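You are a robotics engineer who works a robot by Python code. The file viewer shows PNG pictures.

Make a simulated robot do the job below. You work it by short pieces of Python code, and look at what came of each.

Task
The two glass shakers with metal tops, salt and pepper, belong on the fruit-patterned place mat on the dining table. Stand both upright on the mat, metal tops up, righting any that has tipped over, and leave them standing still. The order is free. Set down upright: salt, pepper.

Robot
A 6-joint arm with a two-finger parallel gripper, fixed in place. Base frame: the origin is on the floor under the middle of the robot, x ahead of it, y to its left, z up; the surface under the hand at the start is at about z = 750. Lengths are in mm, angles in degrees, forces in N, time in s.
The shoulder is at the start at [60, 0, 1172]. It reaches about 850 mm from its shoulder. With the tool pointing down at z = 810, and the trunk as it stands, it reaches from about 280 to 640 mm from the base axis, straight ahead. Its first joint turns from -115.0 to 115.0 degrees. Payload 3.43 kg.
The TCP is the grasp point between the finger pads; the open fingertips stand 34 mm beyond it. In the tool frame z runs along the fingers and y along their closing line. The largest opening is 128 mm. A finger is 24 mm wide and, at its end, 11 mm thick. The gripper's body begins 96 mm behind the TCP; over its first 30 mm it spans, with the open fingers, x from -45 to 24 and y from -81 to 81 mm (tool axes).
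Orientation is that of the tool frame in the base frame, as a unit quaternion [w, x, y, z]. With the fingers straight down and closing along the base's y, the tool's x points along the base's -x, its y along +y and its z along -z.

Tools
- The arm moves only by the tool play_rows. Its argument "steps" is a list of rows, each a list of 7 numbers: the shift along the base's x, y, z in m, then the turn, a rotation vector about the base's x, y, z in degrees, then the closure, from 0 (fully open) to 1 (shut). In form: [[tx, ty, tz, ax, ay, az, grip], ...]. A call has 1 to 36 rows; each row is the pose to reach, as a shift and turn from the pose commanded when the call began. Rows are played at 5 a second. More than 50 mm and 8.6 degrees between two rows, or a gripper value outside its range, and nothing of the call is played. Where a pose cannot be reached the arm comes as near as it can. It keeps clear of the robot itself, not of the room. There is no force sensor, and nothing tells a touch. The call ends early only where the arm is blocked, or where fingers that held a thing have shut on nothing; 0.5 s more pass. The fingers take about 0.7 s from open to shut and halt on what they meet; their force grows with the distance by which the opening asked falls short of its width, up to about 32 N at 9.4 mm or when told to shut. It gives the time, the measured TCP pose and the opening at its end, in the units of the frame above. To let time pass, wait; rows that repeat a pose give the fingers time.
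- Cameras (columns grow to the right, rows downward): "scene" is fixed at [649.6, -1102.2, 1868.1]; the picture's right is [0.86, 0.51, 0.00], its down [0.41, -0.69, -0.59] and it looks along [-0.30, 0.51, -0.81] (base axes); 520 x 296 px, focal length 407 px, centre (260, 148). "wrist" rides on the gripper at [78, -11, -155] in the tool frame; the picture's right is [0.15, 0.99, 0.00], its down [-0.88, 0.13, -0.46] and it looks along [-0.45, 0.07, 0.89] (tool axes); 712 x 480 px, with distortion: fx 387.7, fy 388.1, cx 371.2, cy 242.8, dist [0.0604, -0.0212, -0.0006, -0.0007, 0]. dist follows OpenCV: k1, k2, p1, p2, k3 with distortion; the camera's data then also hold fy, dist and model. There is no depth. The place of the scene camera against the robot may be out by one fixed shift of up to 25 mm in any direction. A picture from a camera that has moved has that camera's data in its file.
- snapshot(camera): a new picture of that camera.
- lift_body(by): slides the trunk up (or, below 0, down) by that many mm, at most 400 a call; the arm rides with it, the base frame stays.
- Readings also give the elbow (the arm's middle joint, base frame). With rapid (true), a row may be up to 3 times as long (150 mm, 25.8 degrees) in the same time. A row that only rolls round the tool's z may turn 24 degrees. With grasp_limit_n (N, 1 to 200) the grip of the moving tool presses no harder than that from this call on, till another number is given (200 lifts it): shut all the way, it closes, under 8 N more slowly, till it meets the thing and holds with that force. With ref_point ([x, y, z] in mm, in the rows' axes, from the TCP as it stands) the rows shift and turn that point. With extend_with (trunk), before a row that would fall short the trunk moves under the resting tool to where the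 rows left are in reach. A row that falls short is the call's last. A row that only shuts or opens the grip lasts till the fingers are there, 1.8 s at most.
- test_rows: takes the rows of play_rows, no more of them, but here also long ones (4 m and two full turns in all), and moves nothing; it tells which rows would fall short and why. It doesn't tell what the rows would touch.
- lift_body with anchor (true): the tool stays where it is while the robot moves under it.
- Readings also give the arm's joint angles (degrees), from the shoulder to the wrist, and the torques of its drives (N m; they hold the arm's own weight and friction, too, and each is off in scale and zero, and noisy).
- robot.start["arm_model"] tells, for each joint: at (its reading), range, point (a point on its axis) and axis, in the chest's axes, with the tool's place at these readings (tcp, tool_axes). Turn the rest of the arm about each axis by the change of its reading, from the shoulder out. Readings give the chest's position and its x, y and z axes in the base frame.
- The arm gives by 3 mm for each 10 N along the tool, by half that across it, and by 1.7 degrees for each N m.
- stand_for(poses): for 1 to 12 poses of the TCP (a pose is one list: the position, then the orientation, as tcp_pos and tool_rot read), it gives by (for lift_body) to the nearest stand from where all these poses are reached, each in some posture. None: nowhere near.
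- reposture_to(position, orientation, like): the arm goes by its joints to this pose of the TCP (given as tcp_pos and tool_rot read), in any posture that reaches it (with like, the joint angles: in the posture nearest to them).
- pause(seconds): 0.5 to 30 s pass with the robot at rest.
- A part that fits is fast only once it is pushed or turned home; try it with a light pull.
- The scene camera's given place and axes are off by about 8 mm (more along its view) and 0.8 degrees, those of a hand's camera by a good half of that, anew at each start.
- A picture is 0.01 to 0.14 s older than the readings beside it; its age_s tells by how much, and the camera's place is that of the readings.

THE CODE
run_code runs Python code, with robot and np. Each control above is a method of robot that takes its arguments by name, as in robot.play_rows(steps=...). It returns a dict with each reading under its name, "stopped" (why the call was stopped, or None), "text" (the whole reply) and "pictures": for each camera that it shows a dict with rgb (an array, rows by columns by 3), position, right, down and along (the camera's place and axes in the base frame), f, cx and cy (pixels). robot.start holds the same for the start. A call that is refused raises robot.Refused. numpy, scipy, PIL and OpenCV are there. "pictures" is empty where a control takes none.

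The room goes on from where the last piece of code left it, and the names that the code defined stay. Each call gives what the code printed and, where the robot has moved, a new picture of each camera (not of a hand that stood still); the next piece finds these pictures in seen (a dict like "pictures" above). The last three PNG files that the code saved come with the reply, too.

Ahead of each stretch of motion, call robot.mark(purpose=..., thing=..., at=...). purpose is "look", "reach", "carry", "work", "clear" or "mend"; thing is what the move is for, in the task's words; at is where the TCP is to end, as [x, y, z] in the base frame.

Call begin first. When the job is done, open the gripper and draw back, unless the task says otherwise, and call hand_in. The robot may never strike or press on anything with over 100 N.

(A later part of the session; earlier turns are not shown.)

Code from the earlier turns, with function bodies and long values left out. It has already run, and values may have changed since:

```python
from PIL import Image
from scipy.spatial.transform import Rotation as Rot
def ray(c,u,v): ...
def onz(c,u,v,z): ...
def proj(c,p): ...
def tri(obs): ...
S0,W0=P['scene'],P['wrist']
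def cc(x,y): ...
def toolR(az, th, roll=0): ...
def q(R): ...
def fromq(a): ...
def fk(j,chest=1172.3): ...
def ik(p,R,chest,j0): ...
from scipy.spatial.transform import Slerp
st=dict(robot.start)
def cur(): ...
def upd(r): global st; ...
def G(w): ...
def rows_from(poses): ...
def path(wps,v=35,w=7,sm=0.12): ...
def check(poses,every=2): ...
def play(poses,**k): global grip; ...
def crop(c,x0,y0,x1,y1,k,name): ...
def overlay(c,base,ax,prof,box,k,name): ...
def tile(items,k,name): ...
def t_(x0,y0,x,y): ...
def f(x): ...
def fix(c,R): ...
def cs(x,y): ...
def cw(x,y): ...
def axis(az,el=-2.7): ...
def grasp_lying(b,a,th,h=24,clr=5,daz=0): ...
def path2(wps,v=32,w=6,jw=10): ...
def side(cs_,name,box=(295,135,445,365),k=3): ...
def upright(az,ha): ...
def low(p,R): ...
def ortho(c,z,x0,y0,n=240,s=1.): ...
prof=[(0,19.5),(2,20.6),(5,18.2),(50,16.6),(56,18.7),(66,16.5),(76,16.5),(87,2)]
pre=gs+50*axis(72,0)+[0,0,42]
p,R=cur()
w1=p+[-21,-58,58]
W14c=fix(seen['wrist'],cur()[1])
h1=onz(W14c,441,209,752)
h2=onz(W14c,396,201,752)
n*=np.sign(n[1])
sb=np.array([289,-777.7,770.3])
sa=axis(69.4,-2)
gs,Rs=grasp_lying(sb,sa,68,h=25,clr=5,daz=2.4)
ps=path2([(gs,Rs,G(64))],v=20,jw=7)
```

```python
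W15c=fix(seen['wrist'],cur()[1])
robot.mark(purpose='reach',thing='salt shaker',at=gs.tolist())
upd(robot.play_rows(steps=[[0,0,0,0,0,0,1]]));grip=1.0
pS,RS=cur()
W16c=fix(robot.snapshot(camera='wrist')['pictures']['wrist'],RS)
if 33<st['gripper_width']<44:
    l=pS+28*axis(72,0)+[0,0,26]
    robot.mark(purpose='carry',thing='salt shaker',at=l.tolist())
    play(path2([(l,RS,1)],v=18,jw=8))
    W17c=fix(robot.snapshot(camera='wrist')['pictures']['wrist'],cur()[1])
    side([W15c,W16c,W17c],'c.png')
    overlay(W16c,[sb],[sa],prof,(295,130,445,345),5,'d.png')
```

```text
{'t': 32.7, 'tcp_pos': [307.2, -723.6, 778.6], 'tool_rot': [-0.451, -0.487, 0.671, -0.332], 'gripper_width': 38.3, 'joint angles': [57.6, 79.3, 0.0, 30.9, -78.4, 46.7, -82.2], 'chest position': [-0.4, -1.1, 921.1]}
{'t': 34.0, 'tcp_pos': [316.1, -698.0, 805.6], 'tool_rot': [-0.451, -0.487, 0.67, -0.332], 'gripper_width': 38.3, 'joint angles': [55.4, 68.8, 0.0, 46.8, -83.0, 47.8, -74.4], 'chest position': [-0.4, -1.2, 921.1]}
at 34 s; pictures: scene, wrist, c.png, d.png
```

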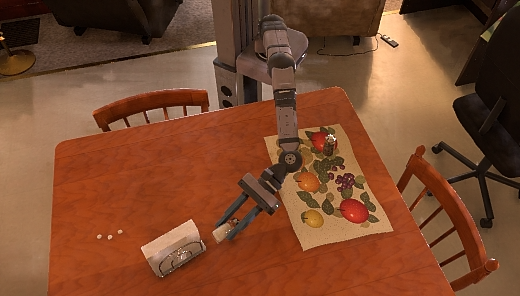

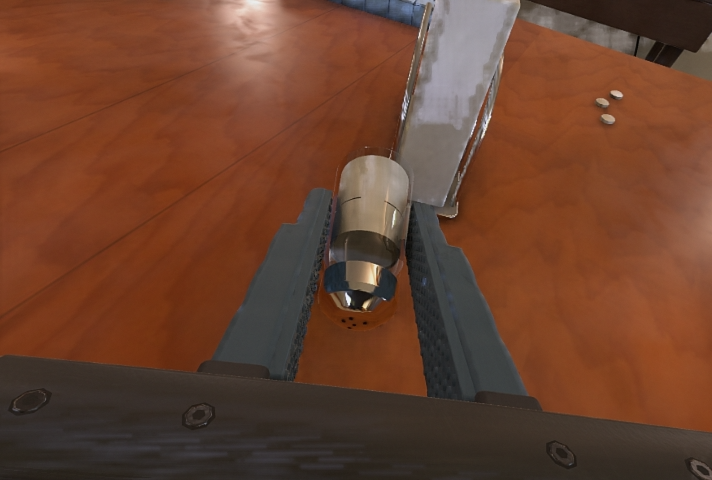

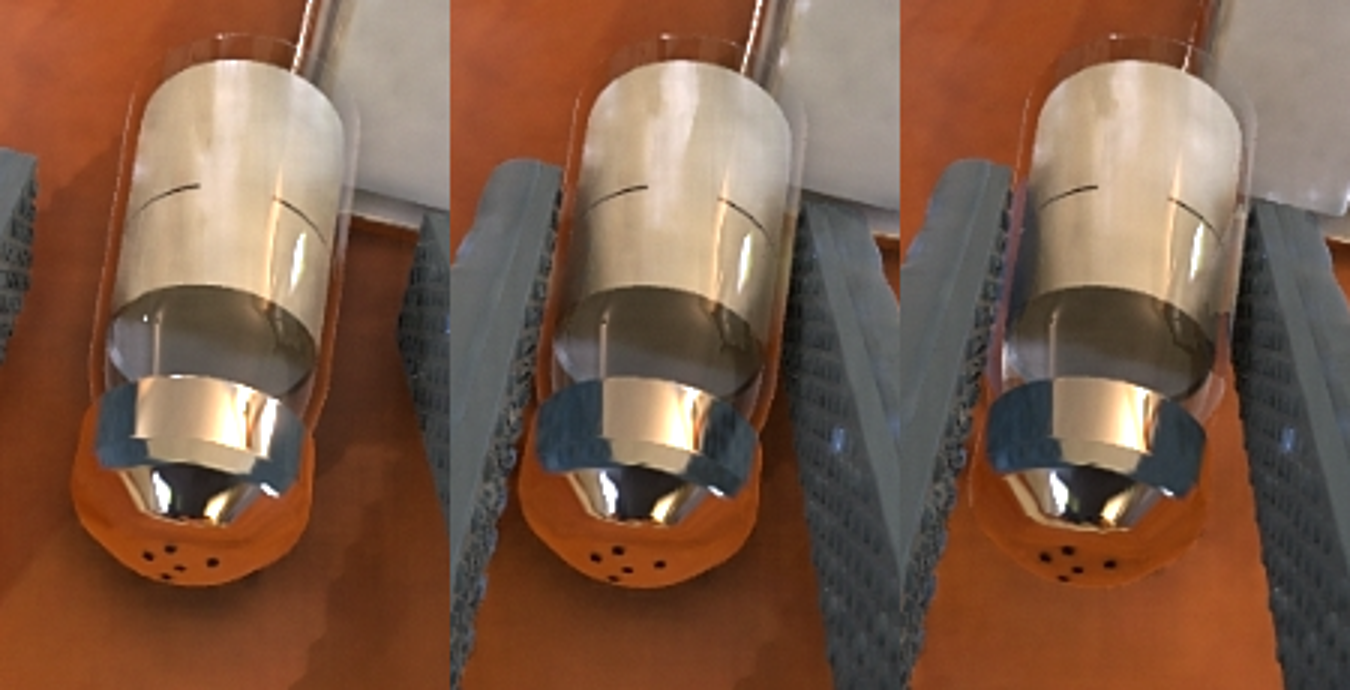

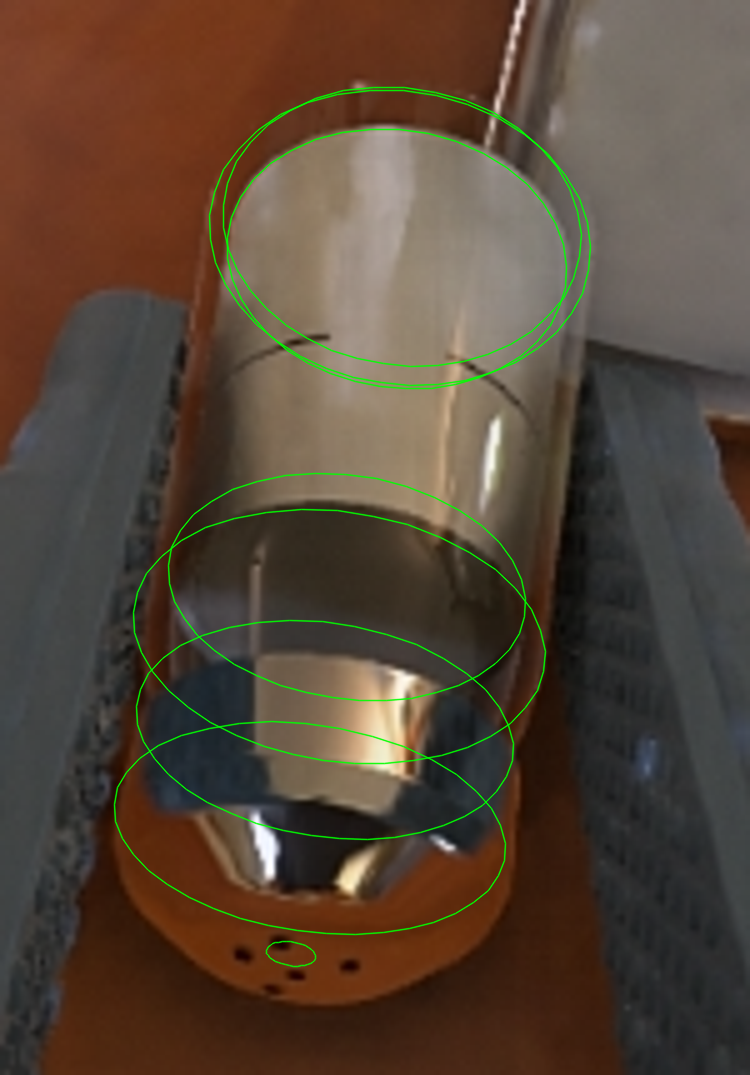

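```python
sa=axis(69.8,-3)
hb=RS.inv().apply(sb-pS);ha=RS.inv().apply(sa);print(hb,np.round(ha,3).tolist())
RQ,th=upright(-115,ha);print(th)
tgtS=np.array([400,-382,753.])
hov=tgtS+[0,0,18]-RQ.apply(hb)
p,R=cur();sl=Slerp([0,1],Rot.concatenate([R,RQ]))
m1=p+(hov-p)*.35;m1[2]=828
m2=p+(hov-p)*.8;m2[2]=832
ps=path2([(m1,sl(.35),1),(m2,sl(.8),1),(hov,RQ,1)],v=25,w=5.5,jw=10)
print(len(ps),[low(p,R) for p,R,g in ps]);check(ps,4)
t=robot.test_rows(steps=rows_from(ps))['text']
if 'every row' in t and min(low(p,R) for p,R,g in ps)>763:
    robot.mark(purpose='carry',thing='salt shaker',at=(hov-[0,0,18]).tolist())
    play(ps);print(st['joint torques'])
    p,R=cur();print('base',p+R.apply(hb),np.round(R.apply(ha),3).tolist())
    W18c=fix(robot.snapshot(camera='wrist')['pictures']['wrist'],R)
    side([W17c,W18c],'c.png',k=4)
```

```text
[13.6  0.8 56. ] [-0.421, -0.041, -0.906]
-24.9432657872378
19 [776, 776, 776, 776, 775, 774, 772, 770, 768, 767, 767, 767, 767, 768, 769, 769, 770, 771, 771]
0 [ 317.7 -691.7  807.4] [ 55.3  66.5   0.   48.9 -80.3  47.3 -76. ] 0.0
4 [ 334.9 -623.9  824.1] [ 54.1  54.1   0.   55.2 -47.9  50.5 -99.2] 0.0
8 [ 353.3 -551.6  829.8] [  54.9   50.     0.    51.5  -20.    63.9 -117. ] 0.0
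12 [ 371.6 -479.3  831.8] [  57.1   50.5    0.    46.3    0.3   79.7 -124.4] 0.0
16 [ 390.  -407.   829.1] [  59.5   51.6    0.    47.6   18.    90.7 -126.6] 0.0
18 [ 393.9 -391.6  827.5] [  59.9   51.8    0.    49.1   21.6   92.1 -127.1] 0.0
every row is in reach
{'t': 38.3, 'tcp_pos': [395.8, -391.3, 826.6], 'tool_rot': [0.193, -0.531, 0.819, 0.101], 'gripper_width': 38.3, 'joint angles': [59.8, 52.2, 0.0, 48.7, 21.5, 92.2, -127.3], 'chest position': [-0.3, -1.2, 921.1]}
[-0.53, -19.26, 0.87, -5.37, 0.58, 0.64, -0.1]
base [ 401.8 -381.5  770.1] [0.001, -0.003, 1.0]
at 38 s; pictures: scene, wrist, c.png
```

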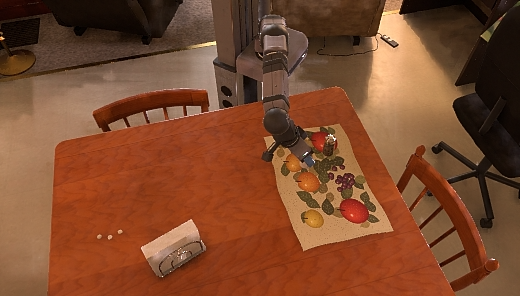

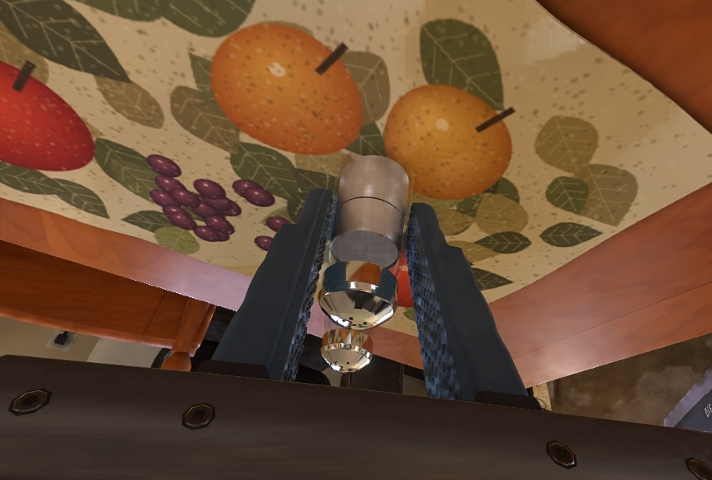

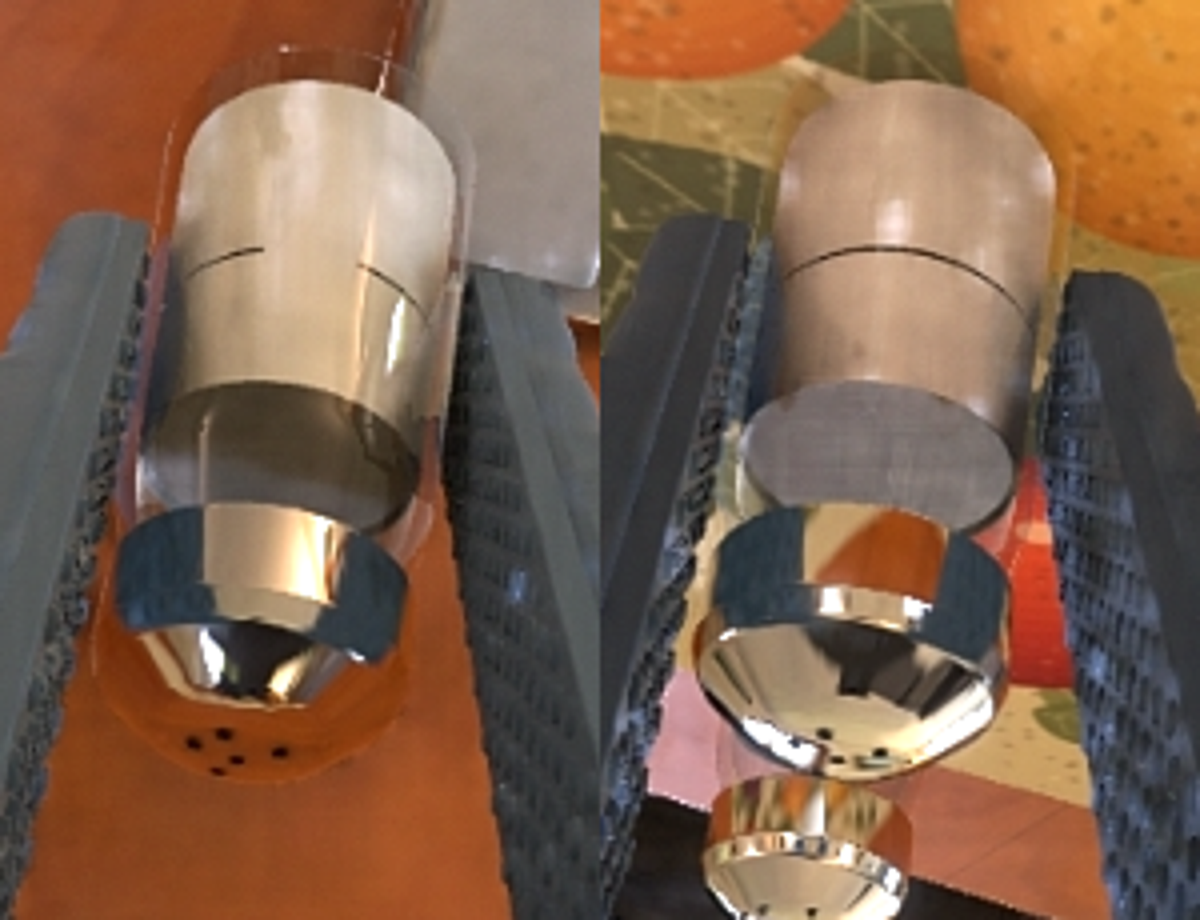

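```python
p,R=cur()
robot.mark(purpose='carry',thing='salt shaker',at=(p-[0,0,18]).tolist())
upd(robot.play_rows(steps=[[0,0,-d/1000,0,0,0,1] for d in (5,11,14.7,16.9,18)]))
print(st['joint torques'])
p,R=cur();print('base',p+R.apply(hb))
W19c=fix(robot.snapshot(camera='wrist')['pictures']['wrist'],R)
side([W18c,W19c],'c.png',k=4)
```

```text
{'t': 39.6, 'tcp_pos': [393.9, -391.2, 809.5], 'tool_rot': [0.193, -0.532, 0.819, 0.101], 'gripper_width': 38.3, 'joint angles': [59.7, 52.5, 0.0, 51.5, 21.5, 89.3, -128.5], 'chest position': [-0.4, -1.1, 921.1]}
[-0.57, -16.96, 0.64, -5.22, 0.42, 0.59, -0.06]
base [ 399.9 -381.4  753. ]
at 40 s; pictures: scene, wrist, c.png
```

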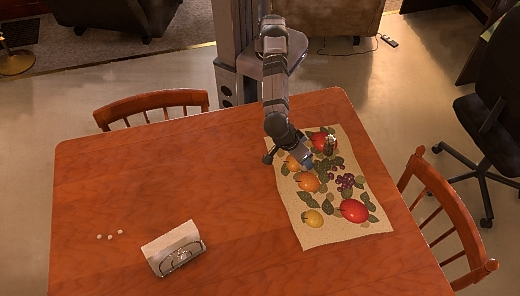

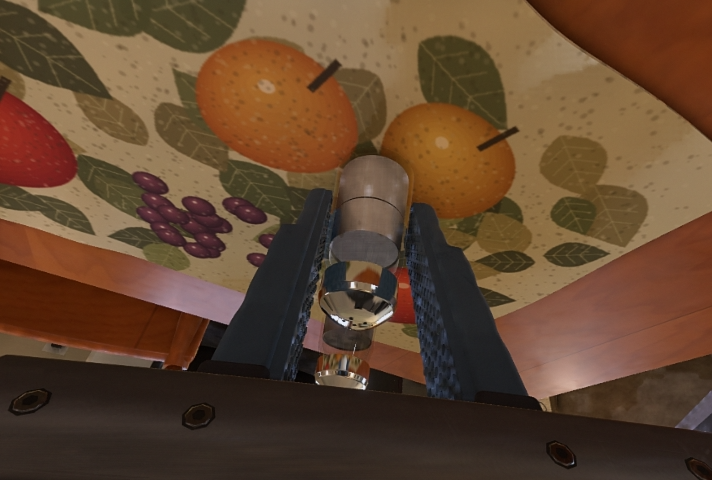

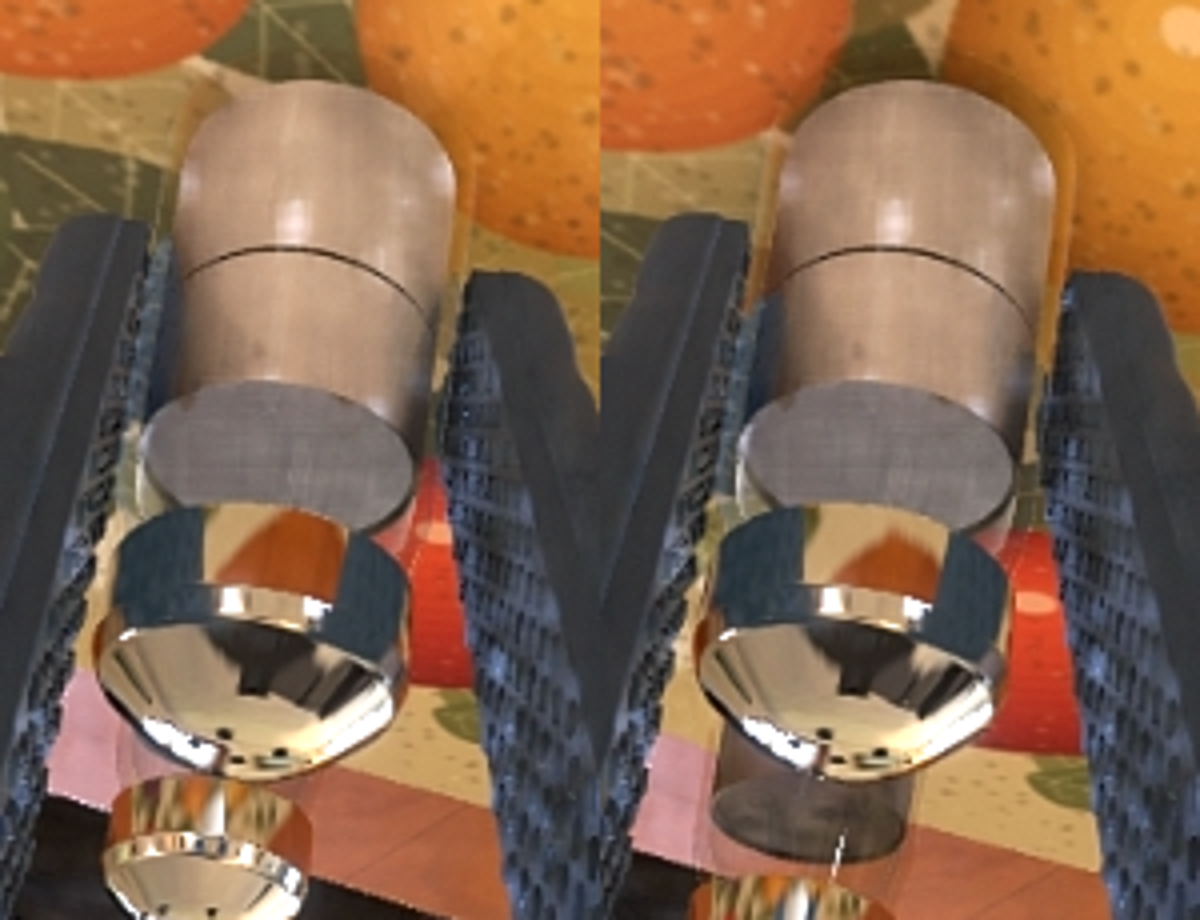

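```python
p,R=cur()
robot.mark(purpose='clear',thing='salt shaker',at=(p-[0,0,1]).tolist())
upd(robot.play_rows(steps=[[0,0,-.001,0,0,0,G(w)] for w in (30,36,44,56,72)]));grip=G(72)
W20c=fix(robot.snapshot(camera='wrist')['pictures']['wrist'],cur()[1])
side([W19c,W20c],'c.png',k=4)
p,R=cur()
end=np.array([315,-440,920.])
ps=path2([(p+[-14,-30,55],toolR(-115,-17),G(72)),(end,toolR(-115,8),G(72))],v=30,w=6)
check(ps)
```

```text
{'t': 41.5, 'tcp_pos': [394.3, -391.1, 808.4], 'tool_rot': [0.194, -0.53, 0.819, 0.103], 'gripper_width': 71.8, 'joint angles': [59.8, 53.2, 0.0, 50.5, 21.5, 90.0, -128.2], 'chest position': [-0.3, -1.2, 921.1]}
0 [ 393.2 -396.   816.7] [  59.8   53.3    0.    48.    20.6   91.7 -127.2] 0.0
2 [ 383.1 -418.3  857. ] [  59.4   55.7    0.    34.2   15.4  100.1 -123.2] 0.0
4 [ 362.7 -431.3  890. ] [  58.1   47.6    0.    41.     6.6   95.7 -122.6] 0.0
6 [ 331.3 -439.1  914. ] [  56.9   36.4    0.    55.4   -2.8   86.4 -121.8] 0.0
8 [ 315. -440.  920.] [  56.6   31.4    0.    62.9   -6.9   81.5 -120.8] 0.0
every row is in reach
at 41 s; pictures: scene, wrist, c.png
```

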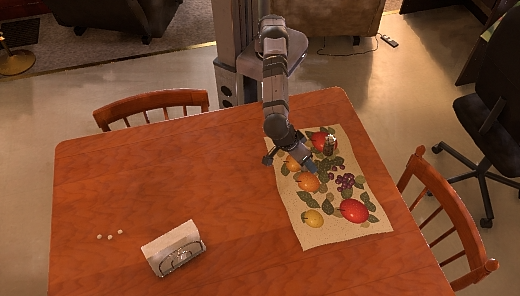

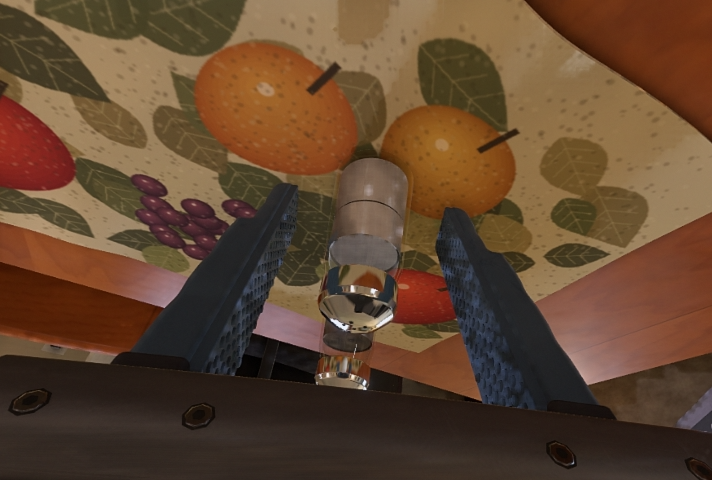

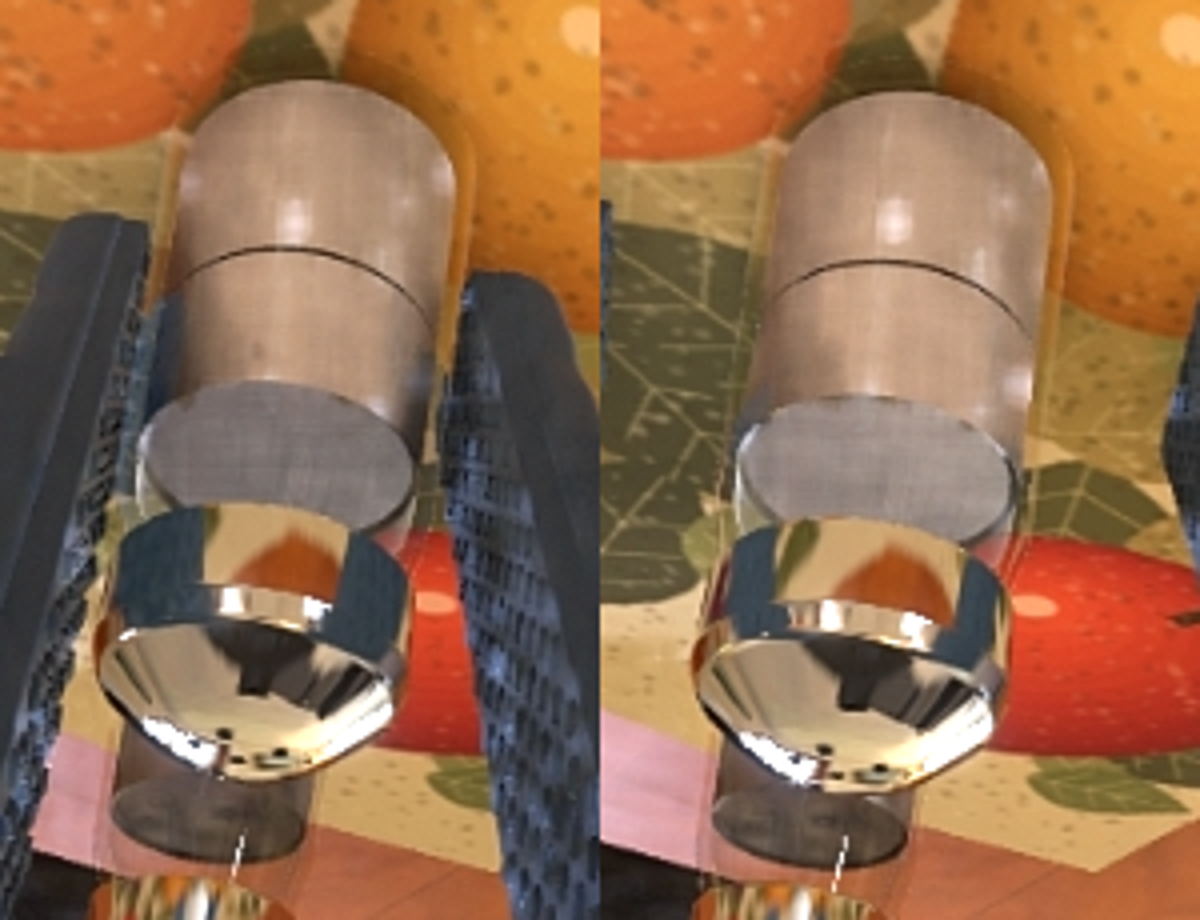

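```python
p,R=cur()
end=np.array([315,-455,925.])
ps=path2([(p+[-16,-35,58],toolR(-115,-16),G(100)),(end,toolR(-115,5),0)],v=32,w=6)
if 'every row' in robot.test_rows(steps=rows_from(ps))['text']:
    robot.mark(purpose='clear',thing='salt shaker',at=end.tolist())
    play(ps)
SE=robot.snapshot(camera='scene')['pictures']['scene']
Image.fromarray(np.vstack([S0['rgb'][110:290,80:410],SE['rgb'][110:290,80:410]])).resize((1155,1260),Image.BICUBIC).save('c.png')
```

```text
{'t': 43.5, 'tcp_pos': [314.7, -455.4, 924.9], 'tool_rot': [-0.039, -0.536, 0.843, -0.025], 'gripper_width': 125.7, 'joint angles': [58.6, 36.7, 0.0, 53.3, -4.4, 87.1, -123.4], 'chest position': [-0.4, -1.2, 921.1]}
at 43 s; pictures: scene, wrist, c.png
```

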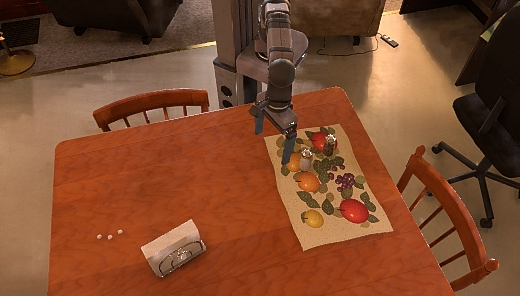

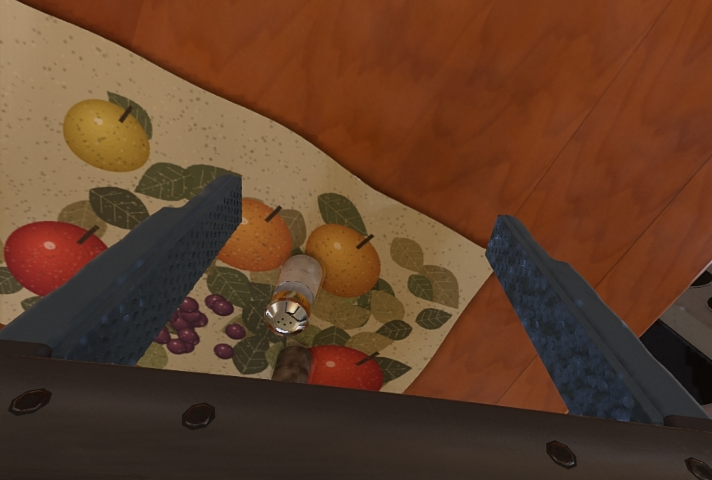

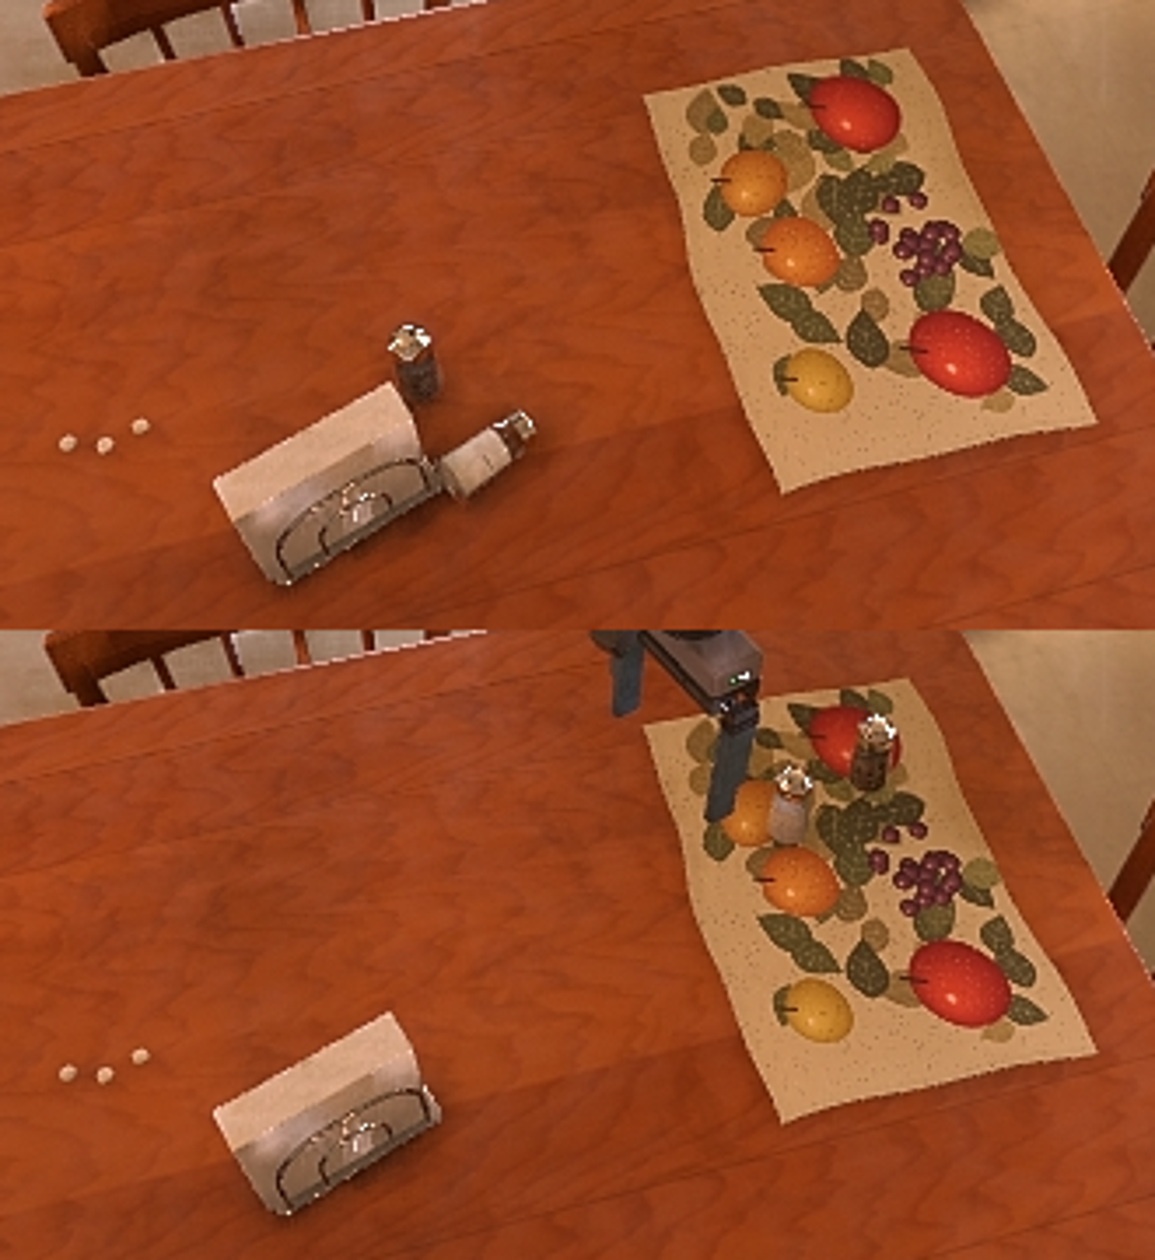

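Request:
hand_in()

```text
Handed in.
```

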